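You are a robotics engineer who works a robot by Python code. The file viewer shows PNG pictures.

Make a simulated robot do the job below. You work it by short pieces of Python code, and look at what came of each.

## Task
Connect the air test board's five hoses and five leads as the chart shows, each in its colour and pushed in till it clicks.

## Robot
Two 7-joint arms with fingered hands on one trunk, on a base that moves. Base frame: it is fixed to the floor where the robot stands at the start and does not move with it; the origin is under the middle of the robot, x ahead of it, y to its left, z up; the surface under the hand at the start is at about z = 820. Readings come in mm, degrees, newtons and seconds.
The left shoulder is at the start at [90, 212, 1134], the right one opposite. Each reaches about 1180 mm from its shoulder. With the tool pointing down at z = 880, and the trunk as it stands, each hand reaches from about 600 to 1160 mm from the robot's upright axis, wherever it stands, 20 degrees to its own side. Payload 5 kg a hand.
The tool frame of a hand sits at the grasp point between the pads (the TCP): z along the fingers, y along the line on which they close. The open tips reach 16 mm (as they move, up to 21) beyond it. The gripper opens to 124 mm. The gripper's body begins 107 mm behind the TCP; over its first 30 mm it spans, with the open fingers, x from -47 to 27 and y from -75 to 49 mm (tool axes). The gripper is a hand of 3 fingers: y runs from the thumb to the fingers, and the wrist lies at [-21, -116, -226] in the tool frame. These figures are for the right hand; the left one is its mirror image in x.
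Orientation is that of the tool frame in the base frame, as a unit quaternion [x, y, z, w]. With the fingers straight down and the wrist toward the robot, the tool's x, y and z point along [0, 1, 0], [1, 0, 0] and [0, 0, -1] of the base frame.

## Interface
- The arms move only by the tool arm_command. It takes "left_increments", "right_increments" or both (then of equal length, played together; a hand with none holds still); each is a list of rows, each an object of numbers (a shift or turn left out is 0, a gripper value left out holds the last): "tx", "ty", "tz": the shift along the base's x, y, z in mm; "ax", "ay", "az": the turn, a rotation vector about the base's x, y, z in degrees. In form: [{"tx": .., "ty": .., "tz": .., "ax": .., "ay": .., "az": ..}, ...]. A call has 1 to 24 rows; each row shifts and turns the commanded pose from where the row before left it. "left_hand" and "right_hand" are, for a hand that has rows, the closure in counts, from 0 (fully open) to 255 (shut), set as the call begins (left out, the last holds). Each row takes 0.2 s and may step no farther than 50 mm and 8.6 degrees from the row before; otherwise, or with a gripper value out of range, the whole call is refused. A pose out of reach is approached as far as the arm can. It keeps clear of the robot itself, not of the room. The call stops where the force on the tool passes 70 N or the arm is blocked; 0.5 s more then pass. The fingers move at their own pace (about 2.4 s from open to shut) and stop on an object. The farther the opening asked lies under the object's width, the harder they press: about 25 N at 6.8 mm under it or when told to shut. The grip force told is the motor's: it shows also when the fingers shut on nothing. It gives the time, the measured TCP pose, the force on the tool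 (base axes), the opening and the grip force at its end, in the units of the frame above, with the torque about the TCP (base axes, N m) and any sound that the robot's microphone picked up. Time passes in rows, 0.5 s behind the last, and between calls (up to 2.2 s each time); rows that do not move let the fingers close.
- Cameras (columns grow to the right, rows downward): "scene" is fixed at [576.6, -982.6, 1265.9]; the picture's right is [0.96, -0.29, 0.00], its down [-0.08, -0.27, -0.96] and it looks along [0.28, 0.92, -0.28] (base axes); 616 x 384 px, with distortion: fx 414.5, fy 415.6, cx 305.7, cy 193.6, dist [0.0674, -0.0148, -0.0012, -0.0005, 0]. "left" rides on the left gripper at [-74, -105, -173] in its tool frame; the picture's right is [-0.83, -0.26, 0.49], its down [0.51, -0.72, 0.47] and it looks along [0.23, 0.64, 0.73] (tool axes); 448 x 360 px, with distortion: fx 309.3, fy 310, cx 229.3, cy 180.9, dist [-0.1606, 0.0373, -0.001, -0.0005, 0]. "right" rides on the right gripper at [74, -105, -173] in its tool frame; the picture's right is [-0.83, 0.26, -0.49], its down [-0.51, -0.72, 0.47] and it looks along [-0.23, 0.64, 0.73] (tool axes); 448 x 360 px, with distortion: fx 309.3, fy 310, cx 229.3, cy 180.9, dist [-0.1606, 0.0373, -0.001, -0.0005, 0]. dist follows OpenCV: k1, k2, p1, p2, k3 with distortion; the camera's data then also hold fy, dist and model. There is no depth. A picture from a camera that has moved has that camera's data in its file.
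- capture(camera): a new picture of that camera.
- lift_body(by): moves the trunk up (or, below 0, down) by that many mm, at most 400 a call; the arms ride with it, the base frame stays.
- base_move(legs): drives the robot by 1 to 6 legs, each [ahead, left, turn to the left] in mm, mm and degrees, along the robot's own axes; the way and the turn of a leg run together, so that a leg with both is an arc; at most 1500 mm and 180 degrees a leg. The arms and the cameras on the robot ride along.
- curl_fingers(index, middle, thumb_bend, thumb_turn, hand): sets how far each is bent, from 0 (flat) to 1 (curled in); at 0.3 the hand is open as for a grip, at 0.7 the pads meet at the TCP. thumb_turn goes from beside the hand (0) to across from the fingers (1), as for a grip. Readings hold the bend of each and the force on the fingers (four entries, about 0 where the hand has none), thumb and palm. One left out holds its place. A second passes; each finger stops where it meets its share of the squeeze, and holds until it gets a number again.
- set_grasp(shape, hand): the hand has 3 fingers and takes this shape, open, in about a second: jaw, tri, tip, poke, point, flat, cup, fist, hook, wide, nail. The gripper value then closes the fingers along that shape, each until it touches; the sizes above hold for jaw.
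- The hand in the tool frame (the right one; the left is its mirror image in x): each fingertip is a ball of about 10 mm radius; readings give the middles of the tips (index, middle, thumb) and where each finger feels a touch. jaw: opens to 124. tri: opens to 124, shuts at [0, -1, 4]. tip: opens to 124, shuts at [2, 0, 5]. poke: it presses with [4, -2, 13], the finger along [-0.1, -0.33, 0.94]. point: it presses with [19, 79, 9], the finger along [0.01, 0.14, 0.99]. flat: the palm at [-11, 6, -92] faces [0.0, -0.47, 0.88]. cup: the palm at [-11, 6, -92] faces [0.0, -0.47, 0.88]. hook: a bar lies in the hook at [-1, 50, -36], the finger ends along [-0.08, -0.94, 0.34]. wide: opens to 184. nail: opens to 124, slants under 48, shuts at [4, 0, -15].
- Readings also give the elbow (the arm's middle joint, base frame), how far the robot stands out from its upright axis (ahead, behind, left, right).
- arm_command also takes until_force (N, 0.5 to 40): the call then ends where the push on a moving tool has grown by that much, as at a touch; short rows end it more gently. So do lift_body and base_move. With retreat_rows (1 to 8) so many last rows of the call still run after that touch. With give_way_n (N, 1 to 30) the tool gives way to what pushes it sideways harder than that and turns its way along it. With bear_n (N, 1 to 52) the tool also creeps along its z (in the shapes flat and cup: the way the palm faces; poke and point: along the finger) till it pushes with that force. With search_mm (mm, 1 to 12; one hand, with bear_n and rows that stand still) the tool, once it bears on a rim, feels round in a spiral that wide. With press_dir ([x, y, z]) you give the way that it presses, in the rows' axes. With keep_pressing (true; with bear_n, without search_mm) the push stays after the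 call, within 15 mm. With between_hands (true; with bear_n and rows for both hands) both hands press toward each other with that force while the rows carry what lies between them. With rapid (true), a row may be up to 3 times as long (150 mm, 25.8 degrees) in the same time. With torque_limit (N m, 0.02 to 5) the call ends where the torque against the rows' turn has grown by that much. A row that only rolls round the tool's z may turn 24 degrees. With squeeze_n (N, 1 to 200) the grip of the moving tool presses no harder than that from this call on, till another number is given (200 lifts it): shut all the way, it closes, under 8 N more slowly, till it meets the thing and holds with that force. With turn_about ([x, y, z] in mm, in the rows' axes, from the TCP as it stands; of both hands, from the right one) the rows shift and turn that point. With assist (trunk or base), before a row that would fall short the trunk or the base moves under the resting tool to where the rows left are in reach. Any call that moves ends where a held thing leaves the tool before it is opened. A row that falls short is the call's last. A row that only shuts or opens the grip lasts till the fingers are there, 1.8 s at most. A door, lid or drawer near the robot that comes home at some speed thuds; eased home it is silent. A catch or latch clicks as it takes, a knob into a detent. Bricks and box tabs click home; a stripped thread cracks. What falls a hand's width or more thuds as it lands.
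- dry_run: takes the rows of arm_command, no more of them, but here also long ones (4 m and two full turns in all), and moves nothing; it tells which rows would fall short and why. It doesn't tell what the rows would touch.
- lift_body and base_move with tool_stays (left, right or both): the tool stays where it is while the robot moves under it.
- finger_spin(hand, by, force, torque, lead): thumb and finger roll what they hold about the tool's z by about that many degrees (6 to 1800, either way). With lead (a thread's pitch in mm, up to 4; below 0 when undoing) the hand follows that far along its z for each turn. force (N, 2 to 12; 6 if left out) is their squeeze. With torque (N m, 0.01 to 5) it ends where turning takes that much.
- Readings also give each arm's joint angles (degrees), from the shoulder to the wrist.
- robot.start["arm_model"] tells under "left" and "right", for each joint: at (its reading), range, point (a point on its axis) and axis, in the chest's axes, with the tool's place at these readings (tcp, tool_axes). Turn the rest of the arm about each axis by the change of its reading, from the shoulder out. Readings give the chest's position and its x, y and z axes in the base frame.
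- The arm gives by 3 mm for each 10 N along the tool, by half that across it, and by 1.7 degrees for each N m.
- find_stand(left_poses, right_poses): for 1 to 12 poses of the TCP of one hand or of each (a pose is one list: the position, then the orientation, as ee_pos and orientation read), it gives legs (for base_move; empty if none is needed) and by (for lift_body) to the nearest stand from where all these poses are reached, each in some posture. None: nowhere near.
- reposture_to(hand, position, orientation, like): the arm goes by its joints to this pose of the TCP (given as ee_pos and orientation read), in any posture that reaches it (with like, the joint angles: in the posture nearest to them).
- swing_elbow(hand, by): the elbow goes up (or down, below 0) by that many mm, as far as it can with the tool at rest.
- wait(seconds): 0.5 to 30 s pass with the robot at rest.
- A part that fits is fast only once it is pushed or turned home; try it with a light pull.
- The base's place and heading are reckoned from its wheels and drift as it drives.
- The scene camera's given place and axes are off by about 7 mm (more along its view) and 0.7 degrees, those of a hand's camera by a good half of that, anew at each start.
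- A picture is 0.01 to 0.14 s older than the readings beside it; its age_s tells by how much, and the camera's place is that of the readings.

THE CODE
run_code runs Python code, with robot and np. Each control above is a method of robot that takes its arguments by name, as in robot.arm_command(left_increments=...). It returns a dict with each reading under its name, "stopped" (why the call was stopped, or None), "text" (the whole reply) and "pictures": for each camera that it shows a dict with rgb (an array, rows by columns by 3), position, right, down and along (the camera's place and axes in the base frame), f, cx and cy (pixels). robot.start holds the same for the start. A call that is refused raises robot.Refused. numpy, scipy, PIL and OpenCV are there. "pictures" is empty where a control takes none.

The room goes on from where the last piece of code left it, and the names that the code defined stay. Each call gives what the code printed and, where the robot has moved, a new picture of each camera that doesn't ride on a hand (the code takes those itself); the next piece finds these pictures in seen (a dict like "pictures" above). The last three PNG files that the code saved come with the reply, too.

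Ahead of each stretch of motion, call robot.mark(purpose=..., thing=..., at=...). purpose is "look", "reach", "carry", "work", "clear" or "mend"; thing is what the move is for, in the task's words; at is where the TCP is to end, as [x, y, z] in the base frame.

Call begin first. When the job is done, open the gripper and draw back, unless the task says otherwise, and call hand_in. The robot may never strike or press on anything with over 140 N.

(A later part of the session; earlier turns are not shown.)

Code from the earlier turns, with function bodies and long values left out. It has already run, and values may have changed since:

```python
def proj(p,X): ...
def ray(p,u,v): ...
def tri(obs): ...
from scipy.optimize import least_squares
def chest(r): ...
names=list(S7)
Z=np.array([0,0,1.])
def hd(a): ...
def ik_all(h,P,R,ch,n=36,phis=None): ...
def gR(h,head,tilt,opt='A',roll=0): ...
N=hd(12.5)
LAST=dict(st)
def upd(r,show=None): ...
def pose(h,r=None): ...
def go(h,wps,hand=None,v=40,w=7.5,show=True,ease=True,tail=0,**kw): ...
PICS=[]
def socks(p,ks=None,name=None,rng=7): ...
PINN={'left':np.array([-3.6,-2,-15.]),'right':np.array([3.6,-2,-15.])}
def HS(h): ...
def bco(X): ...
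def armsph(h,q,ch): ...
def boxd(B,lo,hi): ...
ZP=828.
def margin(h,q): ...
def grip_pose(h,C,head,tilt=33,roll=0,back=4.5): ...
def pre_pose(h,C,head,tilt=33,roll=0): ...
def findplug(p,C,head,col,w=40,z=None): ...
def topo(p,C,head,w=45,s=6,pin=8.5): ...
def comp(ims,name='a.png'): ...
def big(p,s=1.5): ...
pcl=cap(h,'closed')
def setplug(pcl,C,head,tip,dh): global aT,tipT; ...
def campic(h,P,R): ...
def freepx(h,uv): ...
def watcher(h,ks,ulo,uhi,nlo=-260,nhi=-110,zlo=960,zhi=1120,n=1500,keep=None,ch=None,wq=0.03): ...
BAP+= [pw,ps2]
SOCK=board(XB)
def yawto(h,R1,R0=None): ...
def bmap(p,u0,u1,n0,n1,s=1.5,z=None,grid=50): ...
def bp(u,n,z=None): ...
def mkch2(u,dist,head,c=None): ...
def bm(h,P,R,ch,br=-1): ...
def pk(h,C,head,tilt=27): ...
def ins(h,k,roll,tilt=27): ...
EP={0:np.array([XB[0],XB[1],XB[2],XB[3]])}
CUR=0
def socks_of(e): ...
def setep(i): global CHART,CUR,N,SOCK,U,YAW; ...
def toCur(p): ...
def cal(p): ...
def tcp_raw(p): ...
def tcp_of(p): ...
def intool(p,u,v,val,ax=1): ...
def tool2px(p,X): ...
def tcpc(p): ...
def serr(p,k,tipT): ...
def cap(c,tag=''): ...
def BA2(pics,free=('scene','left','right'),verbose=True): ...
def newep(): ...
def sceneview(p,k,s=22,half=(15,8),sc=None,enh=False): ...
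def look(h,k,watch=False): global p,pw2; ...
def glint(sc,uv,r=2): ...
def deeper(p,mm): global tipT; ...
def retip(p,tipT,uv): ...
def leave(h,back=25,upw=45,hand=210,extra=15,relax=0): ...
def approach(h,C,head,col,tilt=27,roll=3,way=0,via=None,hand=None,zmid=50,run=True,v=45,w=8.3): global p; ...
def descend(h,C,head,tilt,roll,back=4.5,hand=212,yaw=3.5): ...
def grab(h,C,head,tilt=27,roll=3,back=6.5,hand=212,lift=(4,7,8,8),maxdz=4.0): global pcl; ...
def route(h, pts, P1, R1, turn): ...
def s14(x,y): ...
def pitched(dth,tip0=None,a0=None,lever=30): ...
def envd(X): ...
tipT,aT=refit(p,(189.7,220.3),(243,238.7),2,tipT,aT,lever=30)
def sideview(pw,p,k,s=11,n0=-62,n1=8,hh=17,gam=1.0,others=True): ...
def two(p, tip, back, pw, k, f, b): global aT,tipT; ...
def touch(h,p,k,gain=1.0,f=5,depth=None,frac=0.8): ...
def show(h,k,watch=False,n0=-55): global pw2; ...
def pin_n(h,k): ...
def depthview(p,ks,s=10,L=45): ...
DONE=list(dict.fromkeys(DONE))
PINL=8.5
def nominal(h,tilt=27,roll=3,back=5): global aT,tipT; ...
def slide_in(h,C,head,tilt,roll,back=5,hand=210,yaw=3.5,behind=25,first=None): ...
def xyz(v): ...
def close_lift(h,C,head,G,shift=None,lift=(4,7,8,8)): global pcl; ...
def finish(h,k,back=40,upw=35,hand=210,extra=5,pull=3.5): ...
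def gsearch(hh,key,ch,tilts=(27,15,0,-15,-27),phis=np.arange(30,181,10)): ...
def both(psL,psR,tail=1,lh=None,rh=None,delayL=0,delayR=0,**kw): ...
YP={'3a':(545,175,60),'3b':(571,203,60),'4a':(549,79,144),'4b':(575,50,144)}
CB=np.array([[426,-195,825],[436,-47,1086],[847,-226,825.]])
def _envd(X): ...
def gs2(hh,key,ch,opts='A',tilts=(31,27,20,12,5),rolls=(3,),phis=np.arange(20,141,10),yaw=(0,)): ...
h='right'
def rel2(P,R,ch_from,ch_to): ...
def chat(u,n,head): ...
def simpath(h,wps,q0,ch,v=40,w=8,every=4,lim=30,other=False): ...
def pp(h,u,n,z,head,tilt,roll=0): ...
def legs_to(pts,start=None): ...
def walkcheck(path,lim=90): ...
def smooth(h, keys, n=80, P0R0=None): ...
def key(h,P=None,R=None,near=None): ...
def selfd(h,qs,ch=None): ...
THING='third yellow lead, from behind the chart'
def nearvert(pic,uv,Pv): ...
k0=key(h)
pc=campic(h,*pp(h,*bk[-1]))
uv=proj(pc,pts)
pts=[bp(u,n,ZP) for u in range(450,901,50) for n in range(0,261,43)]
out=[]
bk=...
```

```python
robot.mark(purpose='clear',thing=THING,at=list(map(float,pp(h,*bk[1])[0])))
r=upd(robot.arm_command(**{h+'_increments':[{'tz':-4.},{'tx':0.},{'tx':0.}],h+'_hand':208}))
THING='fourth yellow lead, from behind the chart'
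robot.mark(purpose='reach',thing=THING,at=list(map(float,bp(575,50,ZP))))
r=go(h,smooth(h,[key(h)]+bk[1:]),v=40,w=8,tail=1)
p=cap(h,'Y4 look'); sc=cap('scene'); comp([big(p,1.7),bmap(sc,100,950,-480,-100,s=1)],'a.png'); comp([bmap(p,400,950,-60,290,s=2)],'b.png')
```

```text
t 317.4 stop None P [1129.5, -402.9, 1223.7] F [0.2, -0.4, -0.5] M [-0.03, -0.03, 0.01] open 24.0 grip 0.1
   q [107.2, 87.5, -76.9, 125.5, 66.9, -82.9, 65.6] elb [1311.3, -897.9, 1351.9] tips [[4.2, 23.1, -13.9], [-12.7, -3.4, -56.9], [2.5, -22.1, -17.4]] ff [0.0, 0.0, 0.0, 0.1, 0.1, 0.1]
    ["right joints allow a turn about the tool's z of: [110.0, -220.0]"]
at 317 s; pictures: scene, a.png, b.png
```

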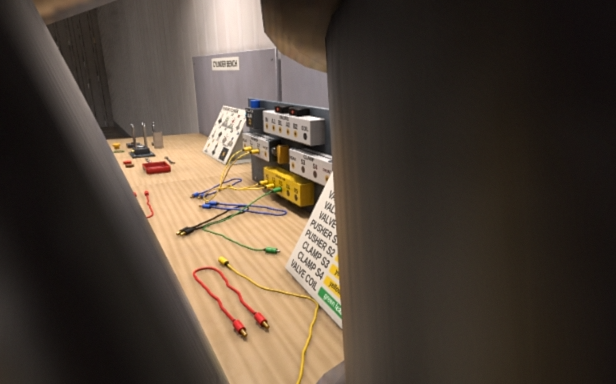

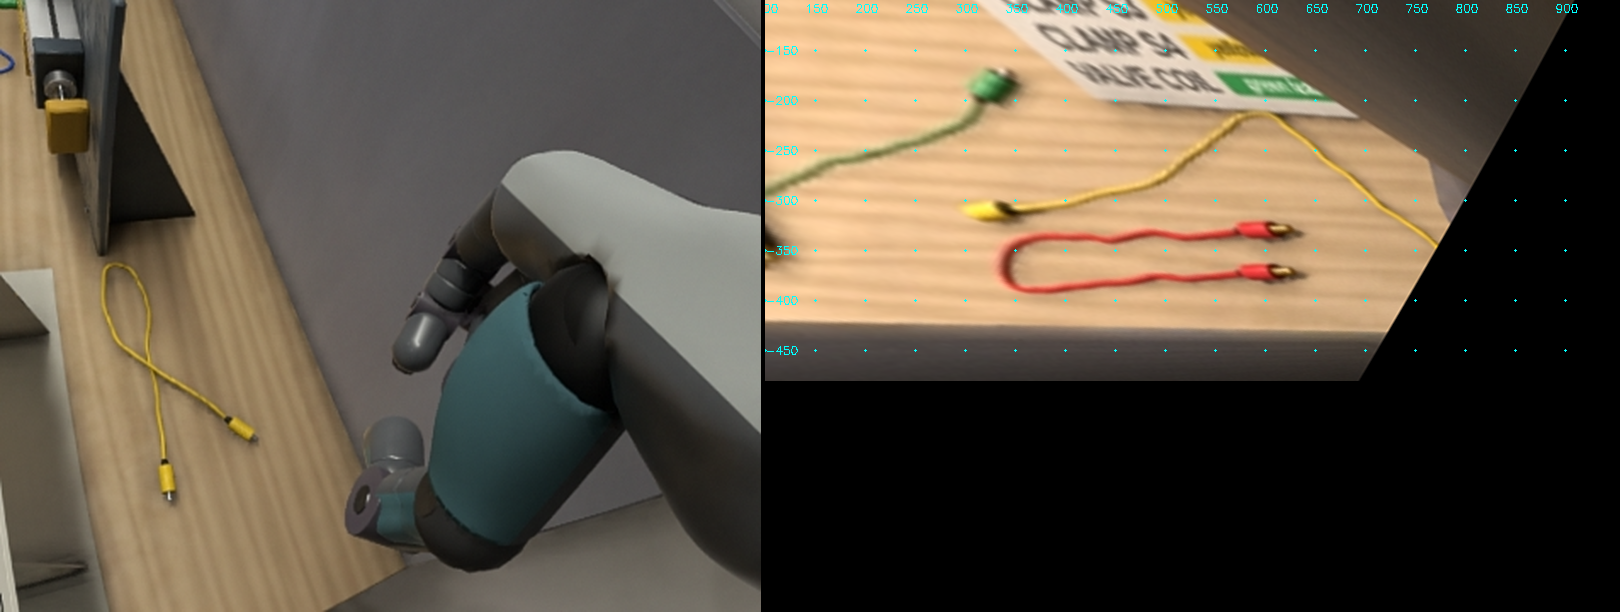

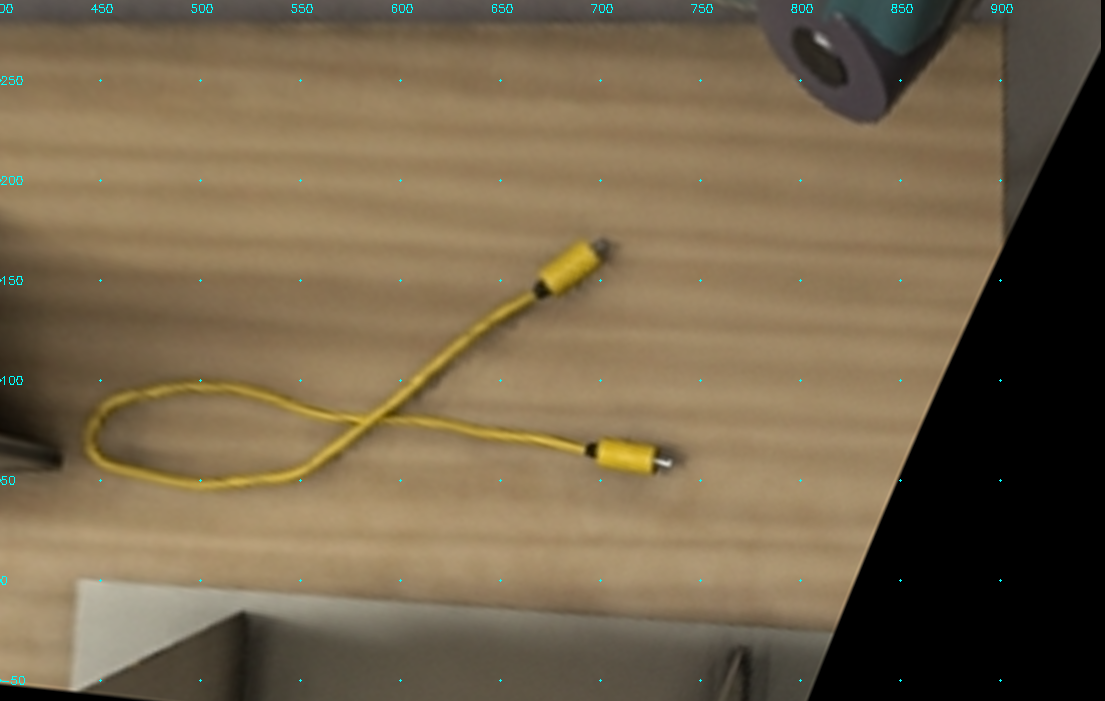

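```python
YP.update({'4c':(685,157,-41),'4d':(713,62,-85)})
CB=CB+np.array([0,6,0])
for key_ in('4c','4d'):
    for opt in 'AB':
        for tl in(31,27,20,10):
            u,n,hd_=YP[key_]; R=gR(h,hd_,tl,opt,3); P=bp(u,n,ZP)-4*hd(hd_)+3*Z-R@PINN[h]; o=[]
            for ph,q,m,E in ik_all(h,P,R,chest(LAST),phis=np.arange(30,141,10)):
                if m<5: continue
                X,r_,nm=armsph(h,q,chest(LAST)); D=envd(X); c=min(((d-r_).min(),k_,nm[np.argmin(d-r_)]) for k_,d in D.items() if k_!='table')
                o.append((min(m*1.5,c[0]),ph,q.round().astype(int).tolist(),round(m),round(c[0]),c[1:]))
            o.sort(reverse=True); 
            for br in(-1,1):
                oo=[x for x in o if np.sign(x[2][5])==br]
                if oo: print(key_,opt,tl,oo[0][1:])
```

```text
4c A 31 (np.int64(140), [91, 22, -136, 21, 131, -104, -140], 11, 28, ('wall', 'cam'))
4c A 31 (np.int64(140), [91, 22, -136, 21, -49, 104, 40], 11, 28, ('wall', 'cam'))
4c A 27 (np.int64(130), [92, 26, -127, 28, 124, -102, -138], 13, 21, ('wall', 'cam'))
4c A 27 (np.int64(130), [92, 26, -127, 28, -56, 102, 42], 13, 21, ('wall', 'cam'))
4c A 20 (np.int64(140), [97, 29, -139, 35, 137, -95, -142], 8, 8, ('wall', 'cam'))
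4c A 20 (np.int64(140), [97, 29, -139, 35, -43, 95, 38], 8, 8, ('wall', 'cam'))
4c A 10 (np.int64(140), [101, 33, -140, 42, 143, -88, -147], 7, -9, ('wall', 'cam'))
4c A 10 (np.int64(140), [101, 33, -140, 42, -37, 88, 33], 7, -9, ('wall', 'cam'))
4c B 31 (np.int64(50), [40, 37, -28, 90, -6, -94, 43], 21, 0, ('strut', 'cam'))
4c B 31 (np.int64(90), [71, 53, -80, 90, -157, 90, -108], 7, 0, ('strut', 'cam'))
4c B 27 (np.int64(50), [38, 38, -26, 91, -4, -92, 45], 23, 6, ('strut', 'cam'))
4c B 27 (np.int64(90), [70, 55, -79, 91, -157, 87, -106], 7, 6, ('strut', 'cam'))
4c B 20 (np.int64(40), [33, 33, -14, 93, -6, -87, 40], 28, 17, ('strut', 'cam'))
4c B 20 (np.int64(100), [81, 58, -95, 93, -150, 78, -97], 14, 17, ('strut', 'cam'))
4c B 10 (np.int64(30), [29, 27, -2, 96, -4, -81, 35], 34, 34, ('strut', 'cam'))
4c B 10 (np.int64(120), [105, 57, -129, 96, -144, 60, -78], 18, 34, ('strut', 'cam'))
4d A 31 (np.int64(100), [82, 42, -92, 48, 122, -96, -88], 19, 24, ('strut', 'iPIP'))
4d A 31 (np.int64(100), [82, 42, -92, 48, -58, 96, 92], 19, 24, ('strut', 'iPIP'))
4d A 27 (np.int64(90), [76, 44, -79, 53, 113, -96, -86], 19, 24, ('strut', 'iPIP'))
4d A 27 (np.int64(90), [76, 44, -79, 53, -67, 96, 94], 19, 24, ('strut', 'iPIP'))
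4d A 20 (np.int64(80), [69, 47, -64, 60, 104, -95, -86], 20, 23, ('strut', 'iPIP'))
4d A 20 (np.int64(80), [69, 47, -64, 60, -76, 94, 94], 21, 24, ('strut', 'iPIP'))
4d A 10 (np.int64(60), [53, 44, -35, 68, 87, -98, -87], 17, 23, ('strut', 'iPIP'))
4d A 10 (np.int64(60), [53, 44, -35, 68, -93, 98, 93], 17, 23, ('strut', 'iPIP'))
4d B 31 (np.int64(130), [107, 34, -137, 81, 82, -91, 120], 10, -52, ('strut', 'wrist'))
4d B 31 (np.int64(110), [94, 41, -114, 81, -113, 104, -64], 11, -52, ('strut', 'wrist'))
4d B 27 (np.int64(100), [86, 45, -101, 84, 57, -108, 116], 7, -53, ('strut', 'wrist'))
4d B 27 (np.int64(100), [86, 45, -101, 84, -123, 108, -64], 7, -53, ('strut', 'wrist'))
4d B 20 (np.int64(90), [76, 48, -86, 89, 46, -110, 117], 5, -53, ('strut', 'wrist'))
4d B 20 (np.int64(90), [76, 48, -86, 89, -134, 110, -63], 5, -53, ('strut', 'wrist'))
4d B 10 (np.int64(80), [63, 50, -69, 95, 33, -109, 117], 6, -55, ('strut', 'wrist'))
4d B 10 (np.int64(80), [63, 50, -69, 95, -147, 109, -63], 6, -55, ('strut', 'wrist'))
at 317 s; pictures: none, as the robot has not moved
```

```python
C=bp(713,62,ZP); head=275; k0=key(h); kp=key(h,*pre_pose(h,C,head,25,3),near=275); print(k0,kp)
dn=[k0,(755,95,1150,185,5,0),(710,88,1020,232,11,2),kp]
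qs=simpath(h,smooth(h,dn),np.array(LAST[h+'_joint angles']),chest(LAST),v=36,w=8,lim=45,every=3)
G,Rg=grip_pose(h,C,head-3.5,25,3,4); kg=key(h,G,Rg,near=275)
qs=simpath(h,[(G+24*Z-5*hd(head),Rg),(G,Rg)],qs[-1],chest(LAST),v=36,w=8,lim=45,every=9)
up=[kg,(700,68,875,268,25,3),(675,90,960,245,24,3),(640,115,1080,200,30,2),(615,115,1220,155,52,0),(605,105,1380,128,72,0),(590,90,1560,115,82,-3),(560,40,1765,110,86,-4)]
qs=simpath(h,smooth(h,up),qs[-1],chest(LAST),v=26,w=6,lim=45,every=4)
```

```text
(np.float64(794.5), np.float64(87.4), np.float64(1238.9), np.float64(148.2), np.float64(3.9), np.float64(0.2)) (np.float64(667.0), np.float64(68.6), np.float64(886.0), np.float64(275.0), np.float64(25.0), np.float64(3.0))
   0 [ 790.   89. 1230.] [106.  88. -78. 125.  68. -79.  61.] m 19 elb [1322.  153. 1350.]
   3 [ 765.   94. 1175.] [102.  89. -81. 118.  76. -61.  35.] m 26 elb [1324.  152. 1345.]
   6 [ 742.   94. 1116.] [ 98.  85. -85. 109.  94. -52.   1.] m 35 elb [1294.  158. 1336.]
   9 [ 721.   91. 1054.] [ 94.  77. -86.  96. 113. -56. -33.] m 48 elb [1230.  163. 1316.]
   12 [699.  85. 988.] [ 90.  66. -87.  80. 123. -69. -59.] m 41 elb [1141.  153. 1283.]
   15 [678.  75. 920.] [ 88.  51. -89.  61. 124. -87. -79.] m 28 elb [1032.  113. 1242.]
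   17 [667.  69. 886.] [ 87.  42. -91.  50. 122. -95. -88.] m 20 elb [ 974.   76. 1221.]
  min m 19 {('wall', 'ball'): (-17, 12), ('wall', 'wrist'): (-3, 13), ('wall', 'fa3'): (7, 13), ('wall', 'fa2'): (12, 12), ('wall', 'fa1'): (31, 14), ('strut', 'iPIP'): (36, 17)}
   0 [677.  67. 877.] [ 86.  44. -91.  52. 122. -93. -87.] m 22 elb [ 985.   83. 1218.]
   3 [709.  63. 831.] [ 82.  47. -92.  55. 123. -88. -86.] m 27 elb [1013.   92. 1200.]
  min m 22 {('wall', 'wrist'): (23, 1), ('wall', 'ball'): (18, 1), ('wall', 'fa3'): (36, 1), ('strut', 'iPIP'): (25, 3), ('strut', 'iDIP'): (43, 3), ('strut', 'mPIP'): (40, 3)}
   0 [706.  64. 845.] [ 83.  47. -91.  56. 123. -89. -85.] m 26 elb [1015.   96. 1207.]
   4 [682.  83. 936.] [ 88.  54. -88.  62. 127. -84. -69.] m 31 elb [1052.  123. 1248.]
   8 [ 661.  102. 1004.] [ 91.  61. -87.  69. 129. -73. -48.] m 35 elb [1100.  144. 1278.]
   12 [ 644.  114. 1064.] [ 94.  67. -87.  76. 128. -61. -25.] m 36 elb [1148.  156. 1302.]
   16 [ 630.  115. 1127.] [ 99.  73. -88.  86. 123. -48.   2.] m 41 elb [1198.  162. 1323.]
   20 [ 619.  115. 1190.] [103.  79. -90.  96. 112. -33.  33.] m 48 elb [1244.  163. 1336.]
   24 [ 611.  113. 1279.] [109.  83. -92. 107.  76. -26.  88.] m 37 elb [1276.  160. 1347.]
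   28 [ 605.  105. 1379.] [111.  82. -86. 114.  44. -35. 131.] m 30 elb [1274.  160. 1354.]
   32 [ 597.   98. 1480.] [115.  78. -81. 115.  37. -48. 142.] m 29 elb [1242.  162. 1370.]
   36 [ 588.   87. 1581.] [121.  72. -78. 112.  37. -57. 143.] m 29 elb [1196.  160. 1397.]
   40 [ 574.   65. 1681.] [127.  64. -75. 106.  38. -65. 140.] m 32 elb [1142.  147. 1439.]
   44 [ 560.   40. 1765.] [132.  57. -74.  99.  40. -70. 137.] m 35 elb [1096.  125. 1484.]
  min m 26 {('wall', 'wrist'): (-49, 11), ('wall', 'ball'): (-50, 11), ('wall', 'fa3'): (-34, 11), ('strut', 'iPIP'): (28, 0), ('strut', 'mPIP'): (44, 0), ('wall', 'fa2'): (-12, 10), ('wall', 'fa1'): (21, 7), ('wall', 'neck'): (15, 12), ('wall', 'body'): (29, 20)}
at 317 s; pictures: none, as the robot has not moved
```

```python
_envd1=_envd
def _envd(X):
    D=_envd1(X); B=bco(X); D['wall']=np.minimum(boxd(B,[-3000,274,700],[912,400,1520]),boxd(B,[-3000,335,0],[4000,500,3000])); return D
kp=(669,60,886,275,22,5)
dn=[k0,(760,55,1160,185,0,3),(718,48,1020,232,4,6),kp]
qs=simpath(h,smooth(h,dn),np.array(LAST[h+'_joint angles']),chest(LAST),v=36,w=8,lim=45,every=30)
G,Rg=grip_pose(h,C,head-3.5,24,3,4); kg=key(h,G,Rg,near=275)
qs=simpath(h,[(G+24*Z-5*hd(head),Rg),(G,Rg)],qs[-1],chest(LAST),v=36,w=8,lim=45,every=9)
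up=[kg,(700,58,872,268,21,6),(675,48,950,243,13,10),(645,48,1060,200,15,8),(620,65,1190,155,42,2),(605,85,1360,128,70,0),(590,80,1560,115,82,-3),(560,40,1765,110,86,-4)]
qs=simpath(h,smooth(h,up),qs[-1],chest(LAST),v=26,w=6,lim=45,every=6)
```

```text
0 [ 791.   83. 1231.] [107.  88. -77. 125.  68. -80.  62.] m 19 elb [1317.  154. 1351.]
   17 [669.  60. 886.] [ 87.  45. -91.  56. 119. -91. -85.] m 24 elb [ 993.   89. 1225.]
  min m 19 {('wall', 'ball'): (27, 14), ('strut', 'iPIP'): (26, 17), ('strut', 'mPIP'): (42, 17)}
   0 [684.  61. 873.] [ 85.  46. -90.  57. 120. -90. -85.] m 25 elb [1004.   94. 1219.]
   2 [709.  63. 831.] [ 82.  47. -90.  56. 122. -88. -86.] m 27 elb [1018.   94. 1200.]
  min m 25 {('wall', 'wrist'): (32, 1), ('wall', 'ball'): (26, 1), ('strut', 'iPIP'): (24, 2), ('strut', 'mPIP'): (40, 2), ('wall', 'fa3'): (44, 1), ('strut', 'iDIP'): (43, 2)}
   0 [706.  61. 845.] [ 83.  49. -90.  59. 121. -86. -84.] m 29 elb [1025.  101. 1209.]
   6 [672.  48. 959.] [ 91.  61. -89.  82. 114. -66. -47.] m 49 elb [1104.  144. 1277.]
   12 [ 648.   48. 1048.] [ 98.  68. -90.  93. 104. -56.  -5.] m 51 elb [1154.  158. 1315.]
   18 [ 630.   55. 1130.] [102.  74. -90. 101.  94. -47.  37.] m 43 elb [1206.  163. 1333.]
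   24 [ 616.   71. 1231.] [104.  81. -87. 110.  73. -35.  85.] m 34 elb [1261.  162. 1341.]
   30 [ 604.   85. 1376.] [105.  81. -80. 117.  40. -40. 135.] m 27 elb [1265.  161. 1348.]
   36 [ 593.   81. 1528.] [113.  75. -73. 116.  35. -55. 143.] m 28 elb [1213.  162. 1372.]
   42 [ 574.   62. 1680.] [123.  64. -69. 107.  38. -66. 139.] m 33 elb [1133.  148. 1426.]
   46 [ 560.   40. 1765.] [129.  56. -68.  99.  39. -71. 135.] m 37 elb [1085.  125. 1471.]
  min m 27 {('wall', 'wrist'): (37, 0), ('wall', 'ball'): (28, 0), ('strut', 'iDIP'): (43, 0), ('strut', 'iPIP'): (24, 0), ('strut', 'mPIP'): (41, 0)}
at 317 s; pictures: none, as the robot has not moved
```

```python
robot.mark(purpose='reach',thing=THING,at=list(map(float,G)))
r=go(h,smooth(h,dn),v=32,w=7.5,hand=211,tail=2)
p=cap(h,'pre'); f=findplug(p,C,head,'y'); print(f)
if f: C,head=f[0],f[1]; print(bco(C).round(1))
comp([big(p,1.7),topo(p,C,head,w=75,s=4,pin=PINL)],'a.png')
```

```text
t 322.0 stop None P [1071.8, -289.0, 871.4] F [-0.7, 1.0, -0.1] M [-0.02, -0.02, -0.01] open 21.1 grip 0.1
   q [87.7, 45.3, -91.9, 56.8, 120.6, -90.3, -85.4] elb [1176.6, -597.4, 1227.8] tips [[4.6, 21.0, -14.2], [-13.1, -3.8, -57.1], [2.5, -22.1, -16.3]] ff [0.0, 0.0, 0.1, 0.0, 0.0, 0.1]
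    ["right joints allow a turn about the tool's z of: [250.0, -80.0]"]
(array([1081.94121402, -330.51312365,  828.        ]), np.float64(272.8138030992546), np.float64(31.636199941839465), np.float64(17.965046266602076))
[[713.6  60.7 828. ]]
at 322 s; pictures: scene, a.png
```

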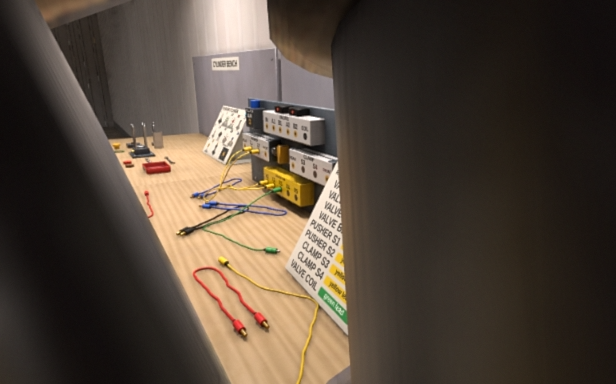

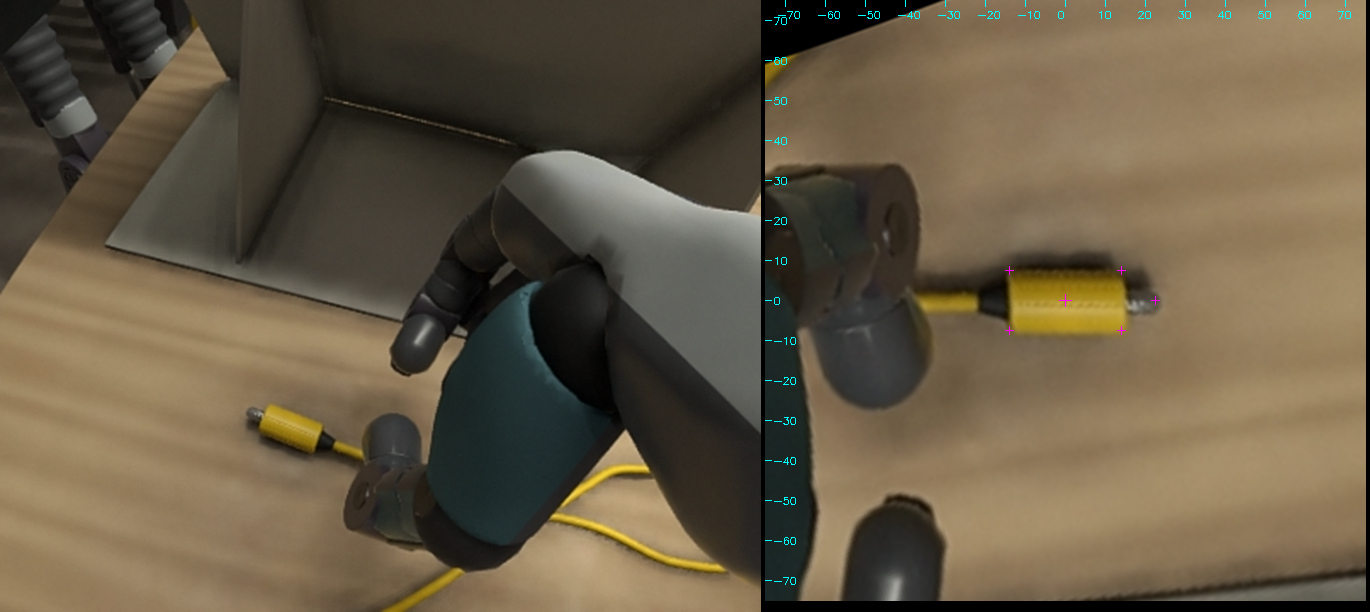

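```python
C=C+0.6*hd(head)
p=grab(h,C,head,24,3,back=5,lift=(4,7,8))
```

```text
down: above aim [-0.3 -0.4  0.1] F [0.1, -2.1, 4.9] ff [3.8, 0.1, 0.0, 0.1, 0.4, 0.0] q [82.0, 47.9, -91.5, 57.4, 123.4, -85.8, -84.9] None
closed: dz -0.9 open 9.5 grip 11.8
lifted: open 7.7 grip 11.2 None
at 328 s; pictures: scene, a.png
```

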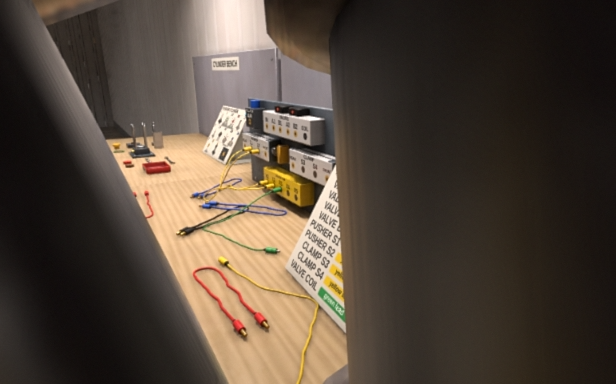

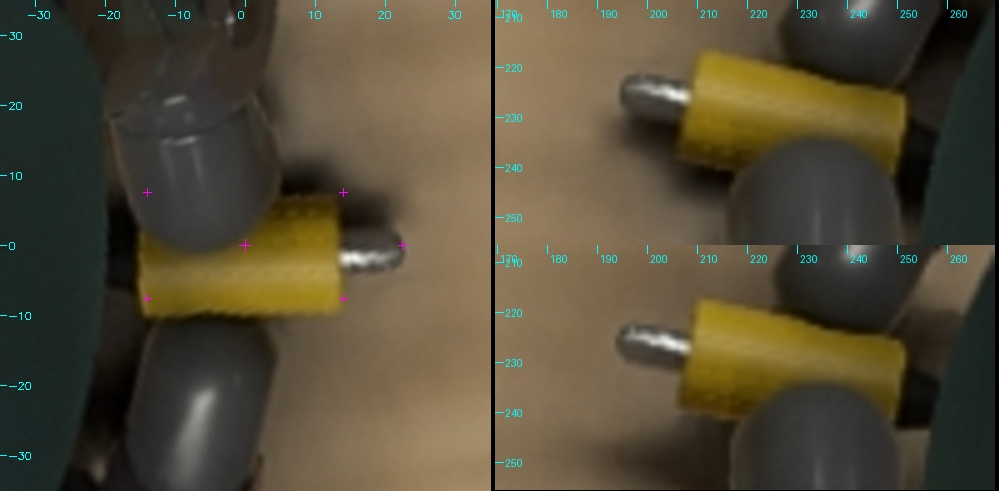

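```python
setplug(pcl,C,head,(22.7,-0.7),1); tip_tab,a_tab=tipT.copy(),aT.copy()
k0=key(h,near=272)
up1=[k0,(695,55,885,264,21,7),(668,46,960,240,15,10),(640,46,1060,200,19,8),(618,62,1190,155,46,2),(608,78,1290,138,62,1)]
qs=simpath(h,smooth(h,up1),np.array(LAST[h+'_joint angles']),chest(LAST),v=24,w=5.5,lim=35,every=60)
robot.mark(purpose='carry',thing=THING,at=list(map(float,SOCK['X4']-20*N)))
r=go(h,smooth(h,up1),v=24,w=5.5,tail=0)
p=cap(h,'lift1'); pl=cap('left'); comp([big(p,1.7),big(pl,1.7)])
```

```text
tipT [29.7 -4.5 -1.8] aT [ 0.911 -0.08   0.405] px [[194.5 224.2]]
   0 [706.  60. 859.] [ 84.  50. -91.  62. 122. -85. -81.] m 30 elb [1034.  109. 1218.]
   29 [ 608.   78. 1290.] [106.  82. -87. 113.  58. -31. 110.] m 31 elb [1272.  162. 1343.]
  min m 30 {('wall', 'ball'): (25, 0), ('strut', 'iPIP'): (24, 1)}
t 333.5 stop None P [1051.5, -234.7, 1163.3] F [-0.3, 0.2, 0.3] M [0.01, 0.04, -0.03] open 7.3 grip 11.7
   q [101.4, 78.5, -88.8, 105.6, 88.3, -34.8, 60.5] elb [1303.1, -822.5, 1332.5] tips [[6.3, 13.0, -14.8], [-13.2, -2.7, -71.2], [2.3, -16.5, -16.2]] ff [9.3, 0.0, 0.0, 0.0, 9.7, 0.0]
    ["right joints allow a turn about the tool's z of: [160.0, -10.0]"]
t 335.2 stop None P [1065.8, -213.4, 1278.3] F [0.0, 0.1, -0.3] M [0.03, -0.02, 0.0] open 6.9 grip 11.1
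   q [100.7, 81.7, -81.8, 113.0, 57.8, -32.2, 109.6] elb [1307.4, -848.7, 1339.2] tips [[5.9, 13.6, -14.3], [-13.2, -2.7, -71.2], [2.1, -15.4, -16.7]] ff [8.9, 0.0, 0.0, 0.1, 9.0, 0.0]
    ["right joints allow a turn about the tool's z of: [150.0, -360.0]"]
at 336 s; pictures: scene, a.png
```

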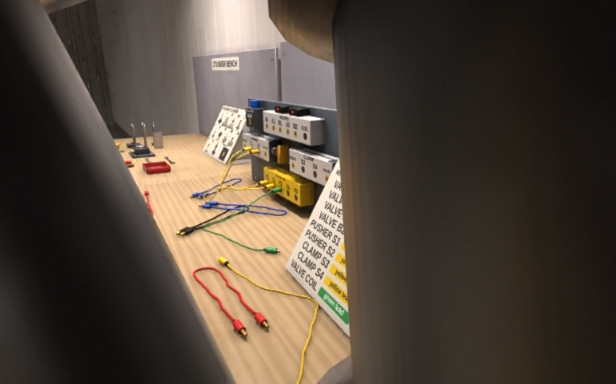

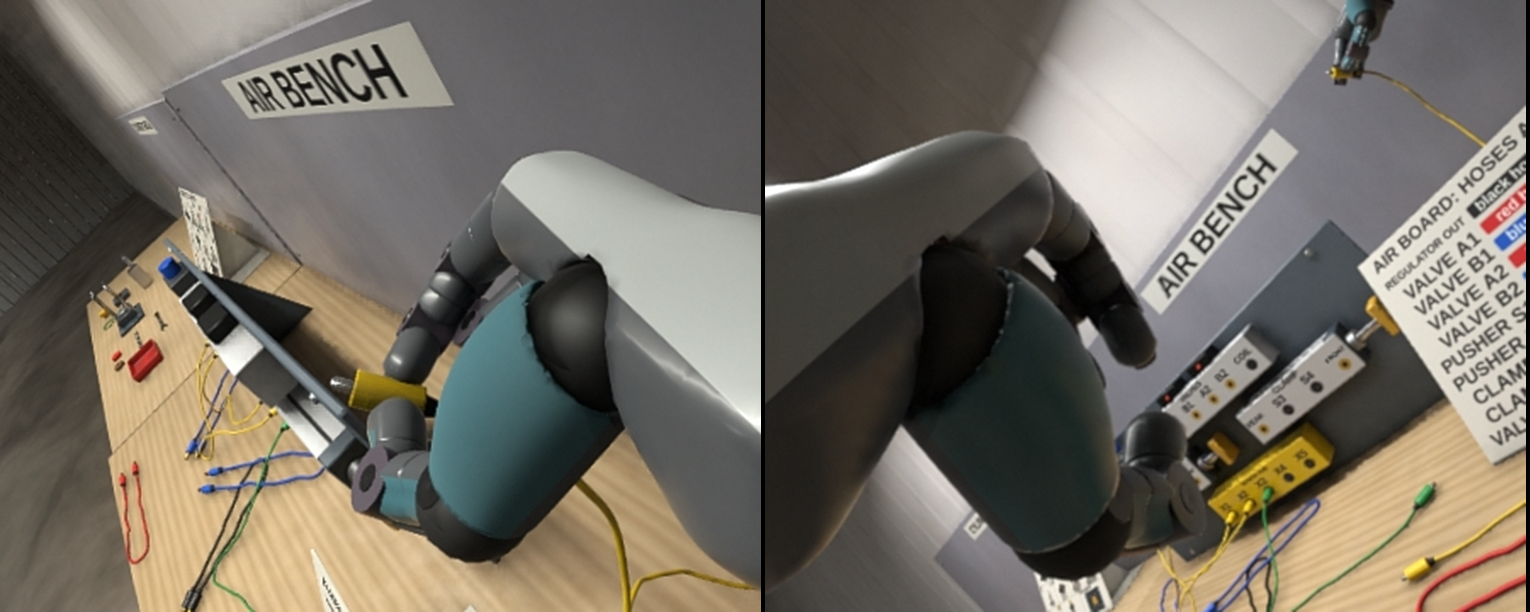

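```python
k0=key(h)
up2=[k0,(600,85,1400,126,80,0),(590,80,1580,116,95,-2),(575,50,1740,112,100,-3),(520,-90,1775,112,101,-3),(450,-215,1775,112,101,-3)]
qs=simpath(h,smooth(h,up2),np.array(LAST[h+'_joint angles']),chest(LAST),v=26,w=5.5,lim=45,every=8,other=True)
if min(margin(h,q) for q in qs)>6:
    r=go(h,smooth(h,up2),v=26,w=5.5,tail=2)
    p=cap(h,'lift2'); pl=cap('left'); comp([big(p,1.7),big(pl,1.7)])
    legs,path=legs_to([(1090,-790,55),(560,-890,25),(-280,-880,0)]); print(legs,walkcheck(path))
    Pv=pose(h)[0]+pose(h)[1]@PINN[h]; print([bco(rel2(Pv,np.eye(3),chest(LAST),chat(*x))[0])[0][:2].round().tolist() for x in path[::3]])
```

```text
0 [ 606.   78. 1302.] [100.  82. -81. 114.  54. -32. 115.] m 30 elb [1272.  162. 1340.]
   8 [ 595.   83. 1499.] [102.  77. -70. 117.  23. -45. 157.] m 15 elb [1234.  164. 1349.]
   16 [ 582.   65. 1699.] [115.  65. -64. 109.  26. -59. 152.] m 20 elb [1138.  154. 1399.]
   24 [ 518.  -93. 1775.] [122.  45. -66. 104.  20. -75. 155.] m 17 elb [ 998.   92. 1464.]
   30 [ 450. -215. 1775.] [124.  30. -69.  97.  15. -81. 158.] m 14 elb [ 906.   14. 1492.]
  min m 14 {}
t 340.9 stop None P [910.2, -166.2, 1773.1] F [0.1, -0.4, 0.3] M [-0.01, 0.02, 0.05] open 7.3 grip 11.3
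   q [125.8, 48.4, -68.7, 104.4, 22.7, -72.4, 155.6] elb [1193.1, -623.0, 1470.2] tips [[5.6, 12.4, -14.9], [-13.2, -2.7, -71.2], [3.2, -15.4, -16.6]] ff [9.6, 0.0, 0.0, 0.0, 9.8, 0.0]
    ["right joints allow a turn about the tool's z of: [90.0, -100.0]"]
t 343.3 stop None P [750.5, -122.0, 1776.1] F [0.1, -0.2, -1.5] M [0.02, -0.03, 0.02] open 6.5 grip 11.3
   q [119.0, 28.3, -61.6, 97.1, 11.2, -82.2, 153.0] elb [1066.5, -506.9, 1464.2] tips [[5.6, 12.4, -14.5], [-13.2, -2.7, -71.2], [3.2, -15.4, -16.6]] ff [8.9, 0.0, 0.0, 0.0, 9.0, 0.0]
    ["right joints allow a turn about the tool's z of: [110.0, -200.0]"]
[[-58.7, 277.8, -29.9], [152.2, 523.9, -30.0], [0.9, 846.8, -25.0]] {'body': (294, 0)}
[[464.0, -204.0], [508.0, -179.0], [555.0, -160.0], [604.0, -149.0], [558.0, -140.0], [514.0, -124.0], [473.0, -101.0], [363.0, -113.0], [215.0, -130.0], [65.0, -127.0]]
at 344 s; pictures: scene, a.png
```

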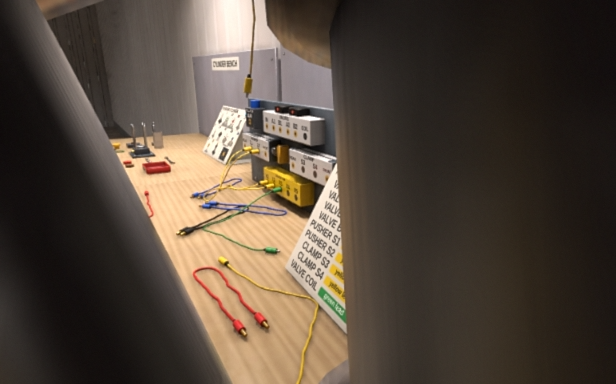

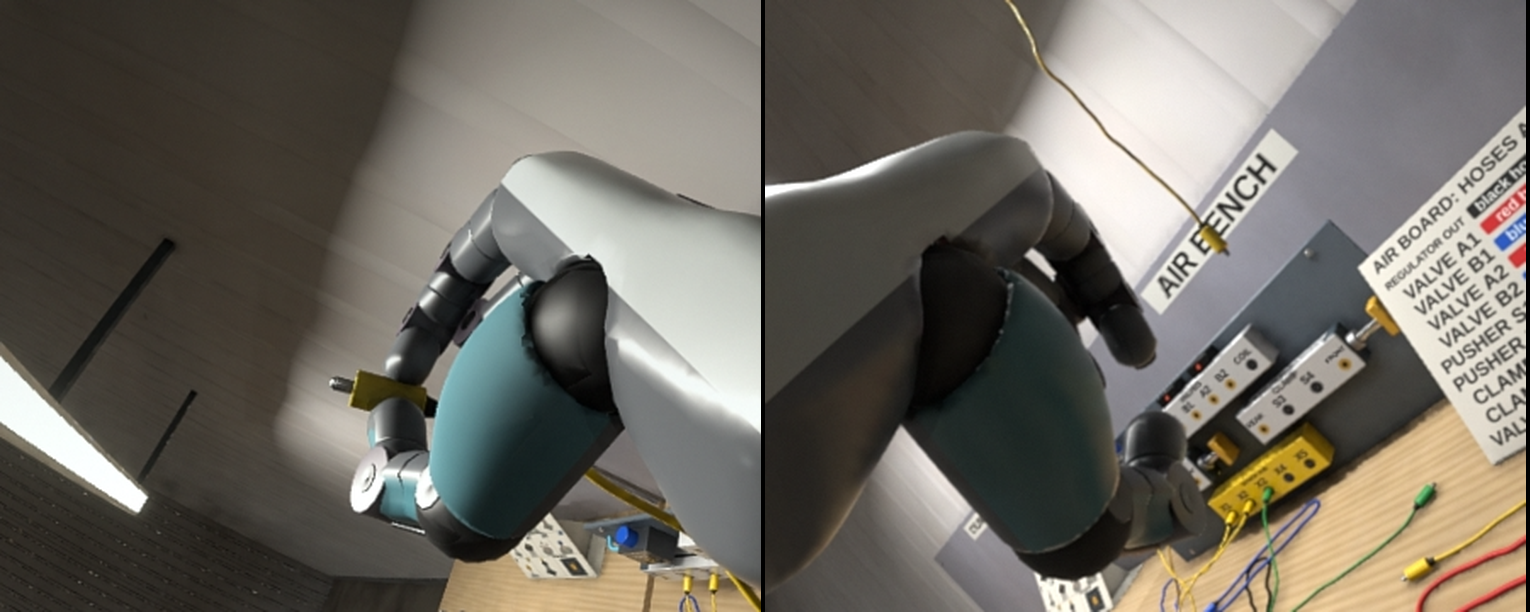

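```python
ph_=[q for q in PICS if q['tag']=='hover'][0]
def onN(pic,uv,n):
    d=ray(cal(pic),*uv); c=cal(pic)['position']; t=((SOCK['X3']+n*N-c)@N)/(d@N); return bco(c+t*d)[0].round()
print(onN(p,(168/1.7,242/1.7),335),onN(p,(192/1.7,392/1.7),335),onN(ph_,(93/1.3,63/1.3),335))
X,e=tri([(cal(p),145/1.7,500/1.7),(cal(ph_),46/1.3,152/1.3)]); print(bco(X).round(),e)
X,r_,nm=armsph(h,LAST[h+'_joint angles'],chest(LAST)); j=np.argmax(X[:,2]+r_); print(nm[j],X[j,2]+r_[j])
```

```text
[-610.  335. 2344.] [-1925.   335.  2350.] [-1922.   335.  2358.]
[[-2071.  -209.  2306.]] [array([-0.9,  1.5]), array([ 1. , -1.4])]
cam 1829.415028813597
at 344 s; pictures: none, as the robot has not moved
```

```python
legs,path=legs_to([(1090,-790,55),(560,-890,25),(-260,-865,0)]); print(legs,walkcheck(path))
robot.mark(purpose='carry',thing=THING,at=list(map(float,SOCK['X4']-20*N)))
r=upd(robot.base_move(legs=legs),'right'); xy=r['robot x, y, heading']; print(xy,bco(np.array([xy[0],xy[1],0])).round(),r['chest position'])
newep(); p=cap('right','C'); pl=cap('left','C')
comp([big(p,1.7),big(pl,1.7)],'a.png')
```

```text
[[-58.7, 277.8, -29.9], [152.2, 523.9, -30.0], [16.3, 826.8, -25.0]] {'body': (294, 0)}
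t 359.7 stop None P [742.7, 388.3, 1775.8] F [0.5, 0.0, -0.8] M [0.0, 0.02, 0.01] open 7.1 grip 11.0
   q [119.0, 28.3, -61.6, 97.1, 11.1, -82.3, 153.0] elb [401.3, 19.1, 1463.4] tips [[6.1, 11.9, -15.0], [-13.2, -2.7, -71.2], [3.2, -15.4, -16.6]] ff [9.5, 0.0, 0.0, 0.0, 9.5, 0.0]
[-70.5, 400.2, 3.4] [[-260. -896.    0.]] [-56.8, 406.3, 1346.8]
at 360 s; pictures: scene, a.png
```

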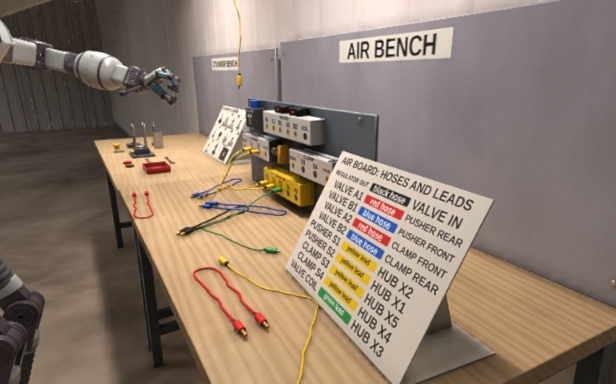

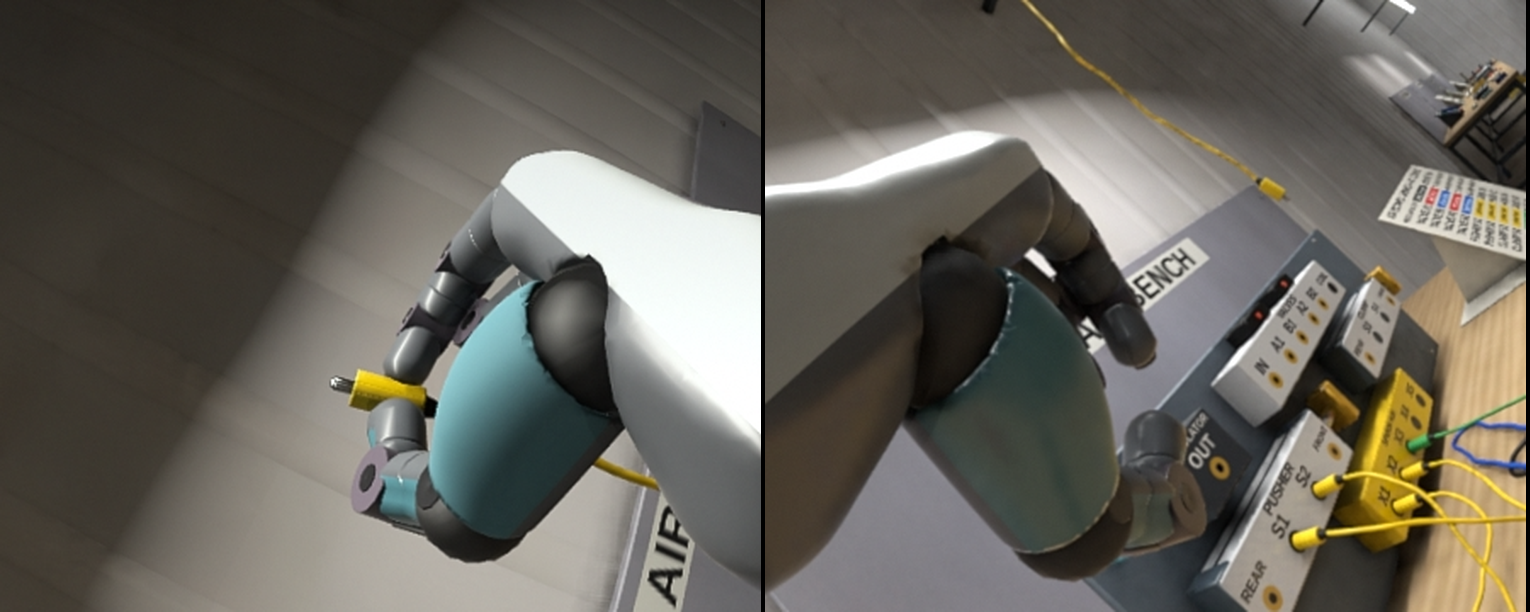

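```python
def rough(pic,obs):
    x0=EP[CUR].copy(); pc=cal(pic)
    def res(x):
        S=socks_of(np.r_[x,x0[3]]); return np.r_[(proj(pc,[S[k_] for k_ in obs])-np.array(list(obs.values()))).ravel(),(x[2]-x0[2])/2]
    s=least_squares(res,x0[:3]); print('rough',(s.x-x0[:3]).round(1),abs(s.fun).max().round(1)); EP[CUR][:3]=s.x; setep(CUR)
rough(pl,{'OUT':(267,275),'PR':(298.5,351),'IN':(301,223.5),'A1':(309.5,210),'PF':(335,265.5),'CR':(355.5,210.5),'X5':(385.5,234),'X4':(385,246)})
so=socks(pl,[n for n in names if n not in DONE],name='b.png',rng=6); print(list(so))
BAP.append(pl); BA2(BAP,free=())
xy=LAST['robot x, y, heading']; print(bco(np.array([xy[0],xy[1],0])).round(),EP[CUR],key('right'),bco(pose('left')[0]).round(),bco(cal(pl)['position']).round())
sc=cap('scene'); comp([bmap(sc,-400,700,-480,40,s=1.3)],'a.png')
```

```text
rough [-11.4  10.5   1.3] 1.8
['OUT', 'IN', 'A1', 'B1', 'A2', 'B2', 'COIL', 'PF', 'S3', 'S4', 'X4', 'X5']
cost 38.6 370 {0: [869.1, 333.97, 12.67, 881.78], 1: [871.47, 329.31, 12.95, 883.03], 3: [860.87, 350.69, 13.12, 882.28], 4: [847.01, 364.74, 15.19, 883.01]} sd [1.31 1.22 0.13 0.64]
[[-2.96  3.62  5.99  0.31  0.24 -0.15]
 [ 2.23  2.02 -3.81 -0.07  0.01  0.43]] [0.01 0.01 0.01 0.01 0.01 0.01]
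[[-275. -876.    0.]] [847.01379286 364.74089435  15.19369295 883.00555838] (np.float64(-48.1), np.float64(-109.9), np.float64(1776.3), np.float64(29.9), np.float64(101.1), np.float64(-3.1)) [[-438. -206. 1171.]] [[-576. -363. 1179.]]
at 363 s; pictures: b.png, a.png
```

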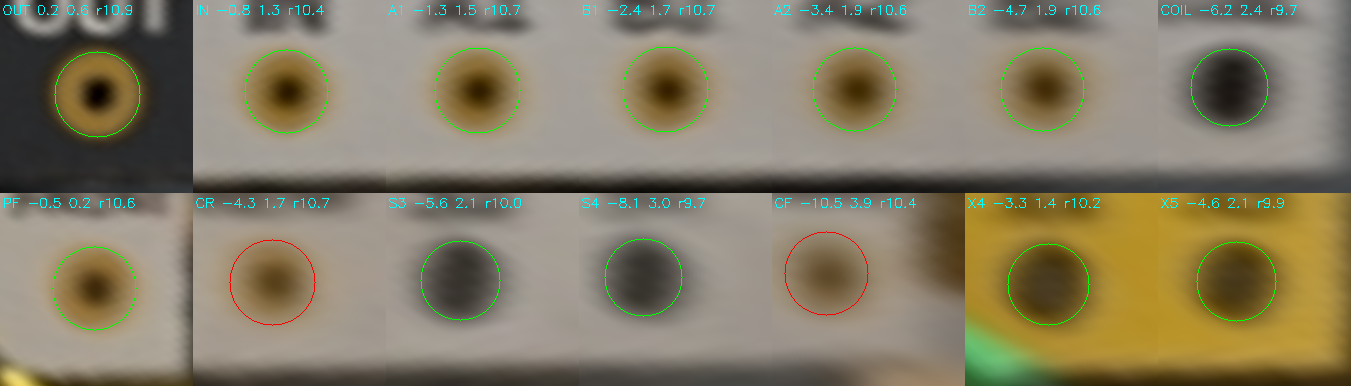

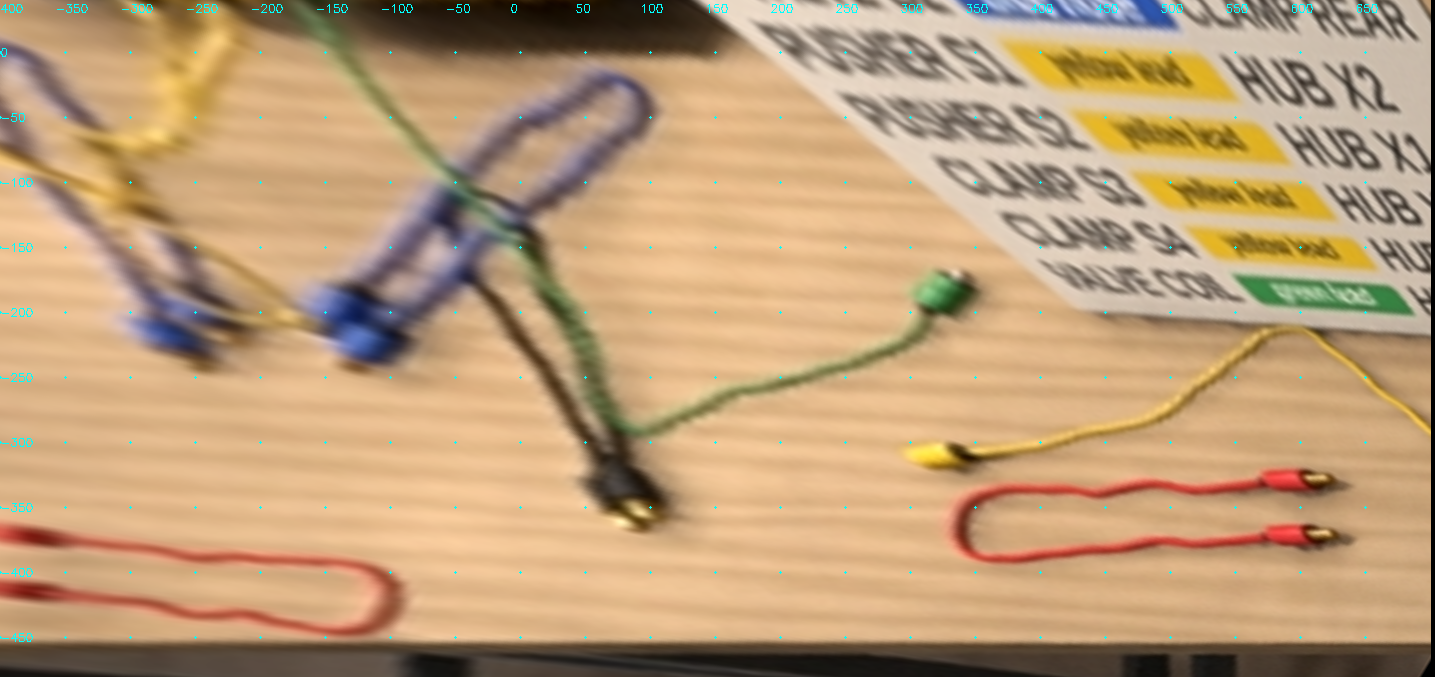

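```python
X,e=tri([(cal(sc),239.5,89),(cal(pl),(1288-765)/1.7,198/1.7)]); print('tip',bco(X).round(),e)
W=watcher('left',['X4','X5','CR'],-560,-380,nlo=-230,nhi=-110,zlo=950,zhi=1040,n=2500,keep=lambda B:B[:,0].max()<-285)
k0=key(h); t1=[k0,(190,-215,1700,40,101,0),(400,-250,1520,48,100,0),(415,-250,1435,50,99,0)]
qs=simpath(h,smooth(h,t1),np.array(LAST[h+'_joint angles']),chest(LAST),v=30,w=5.5,lim=45,every=6,other=True)
t2=[t1[-1],(400,-250,1385,52,97,0),(345,-252,1310,56,88,0),(235,-265,1160,62,68,2),(125,-255,1020,58,48,4),(68,-170,935,35,32,8),(56,-85,900,17,24,10)]
qs=simpath(h,smooth(h,t2),qs[-1],chest(LAST),v=26,w=5.5,lim=45,every=6,other=True)
```

```text
tip [[   5. -127. 1213.]] [array([-0.1, -0.7]), array([0.8, 0.7])]
14.8 P [ 702.  640. 1011.] q [ 74.  58. -78.  91.  -1.  27.  38.] m 53 c 62 cam [[-471. -204. 1010.]] dist 600 hand umin -533.0
15.0 P [ 696.  661. 1043.] q [ 70.  60. -75.  91.  21.  31.  34.] m 53 c 61 cam [[-479. -218. 1026.]] dist 615 hand umin -561.0
15.0 P [ 684.  635. 1005.] q [ 73.  60. -77.  93.  -3.  28.  28.] m 51 c 64 cam [[-480. -210.  992.]] dist 608 hand umin -534.0
15.1 P [698. 682. 961.] q [ 65.  60. -73.  92.  18.  21.  19.] m 52 c 62 cam [[-484. -225.  956.]] dist 613 hand umin -557.0
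   0 [ -33. -118. 1775.] [118.  30. -61.  99.  12. -82. 153.] m 19 elb [ 230. -528. 1456.]
   6 [ 120. -193. 1731.] [111.  52. -53. 110.  25. -68. 150.] m 22 elb [ 350. -654. 1393.]
   12 [ 272. -232. 1654.] [100.  72. -51. 109.  37. -42. 147.] m 25 elb [ 407. -806. 1347.]
   18 [ 395. -250. 1533.] [ 89.  84. -56. 102.  43. -14. 143.] m 29 elb [ 413. -904. 1337.]
   22 [ 415. -250. 1435.] [ 62.  85. -39. 100.  14.  -4. 168.] m 4 elb [ 412. -920. 1315.]
  min m 4 {}
   0 [ 412. -250. 1421.] [ 55.  84. -33. 100.  11.  -3. 171.] m 1 elb [ 411. -921. 1308.]
   6 [ 333. -253. 1294.] [ 53.  85. -41. 107.   6.  -3. 167.] m 5 elb [ 411. -929. 1308.]
   12 [ 244. -265. 1172.] [ 81.  84. -79. 113.  29. -11. 135.] m 31 elb [ 412. -911. 1314.]
   18 [ 149. -259. 1052.] [ 78.  75. -82. 119.  22. -34. 133.] m 25 elb [ 407. -842. 1273.]
   24 [  74. -188.  946.] [ 79.  52. -85. 110.  26. -71. 138.] m 34 elb [ 341. -675. 1202.]
   29 [ 56. -85. 900.] [ 81.  32. -83.  84.  36. -85. 142.] m 30 elb [ 233. -552. 1173.]
  min m -1 {('cX3', 'ttip'): (43, 29), ('cX3', 'tIP'): (38, 29)}
at 363 s; pictures: none, as the robot has not moved
```

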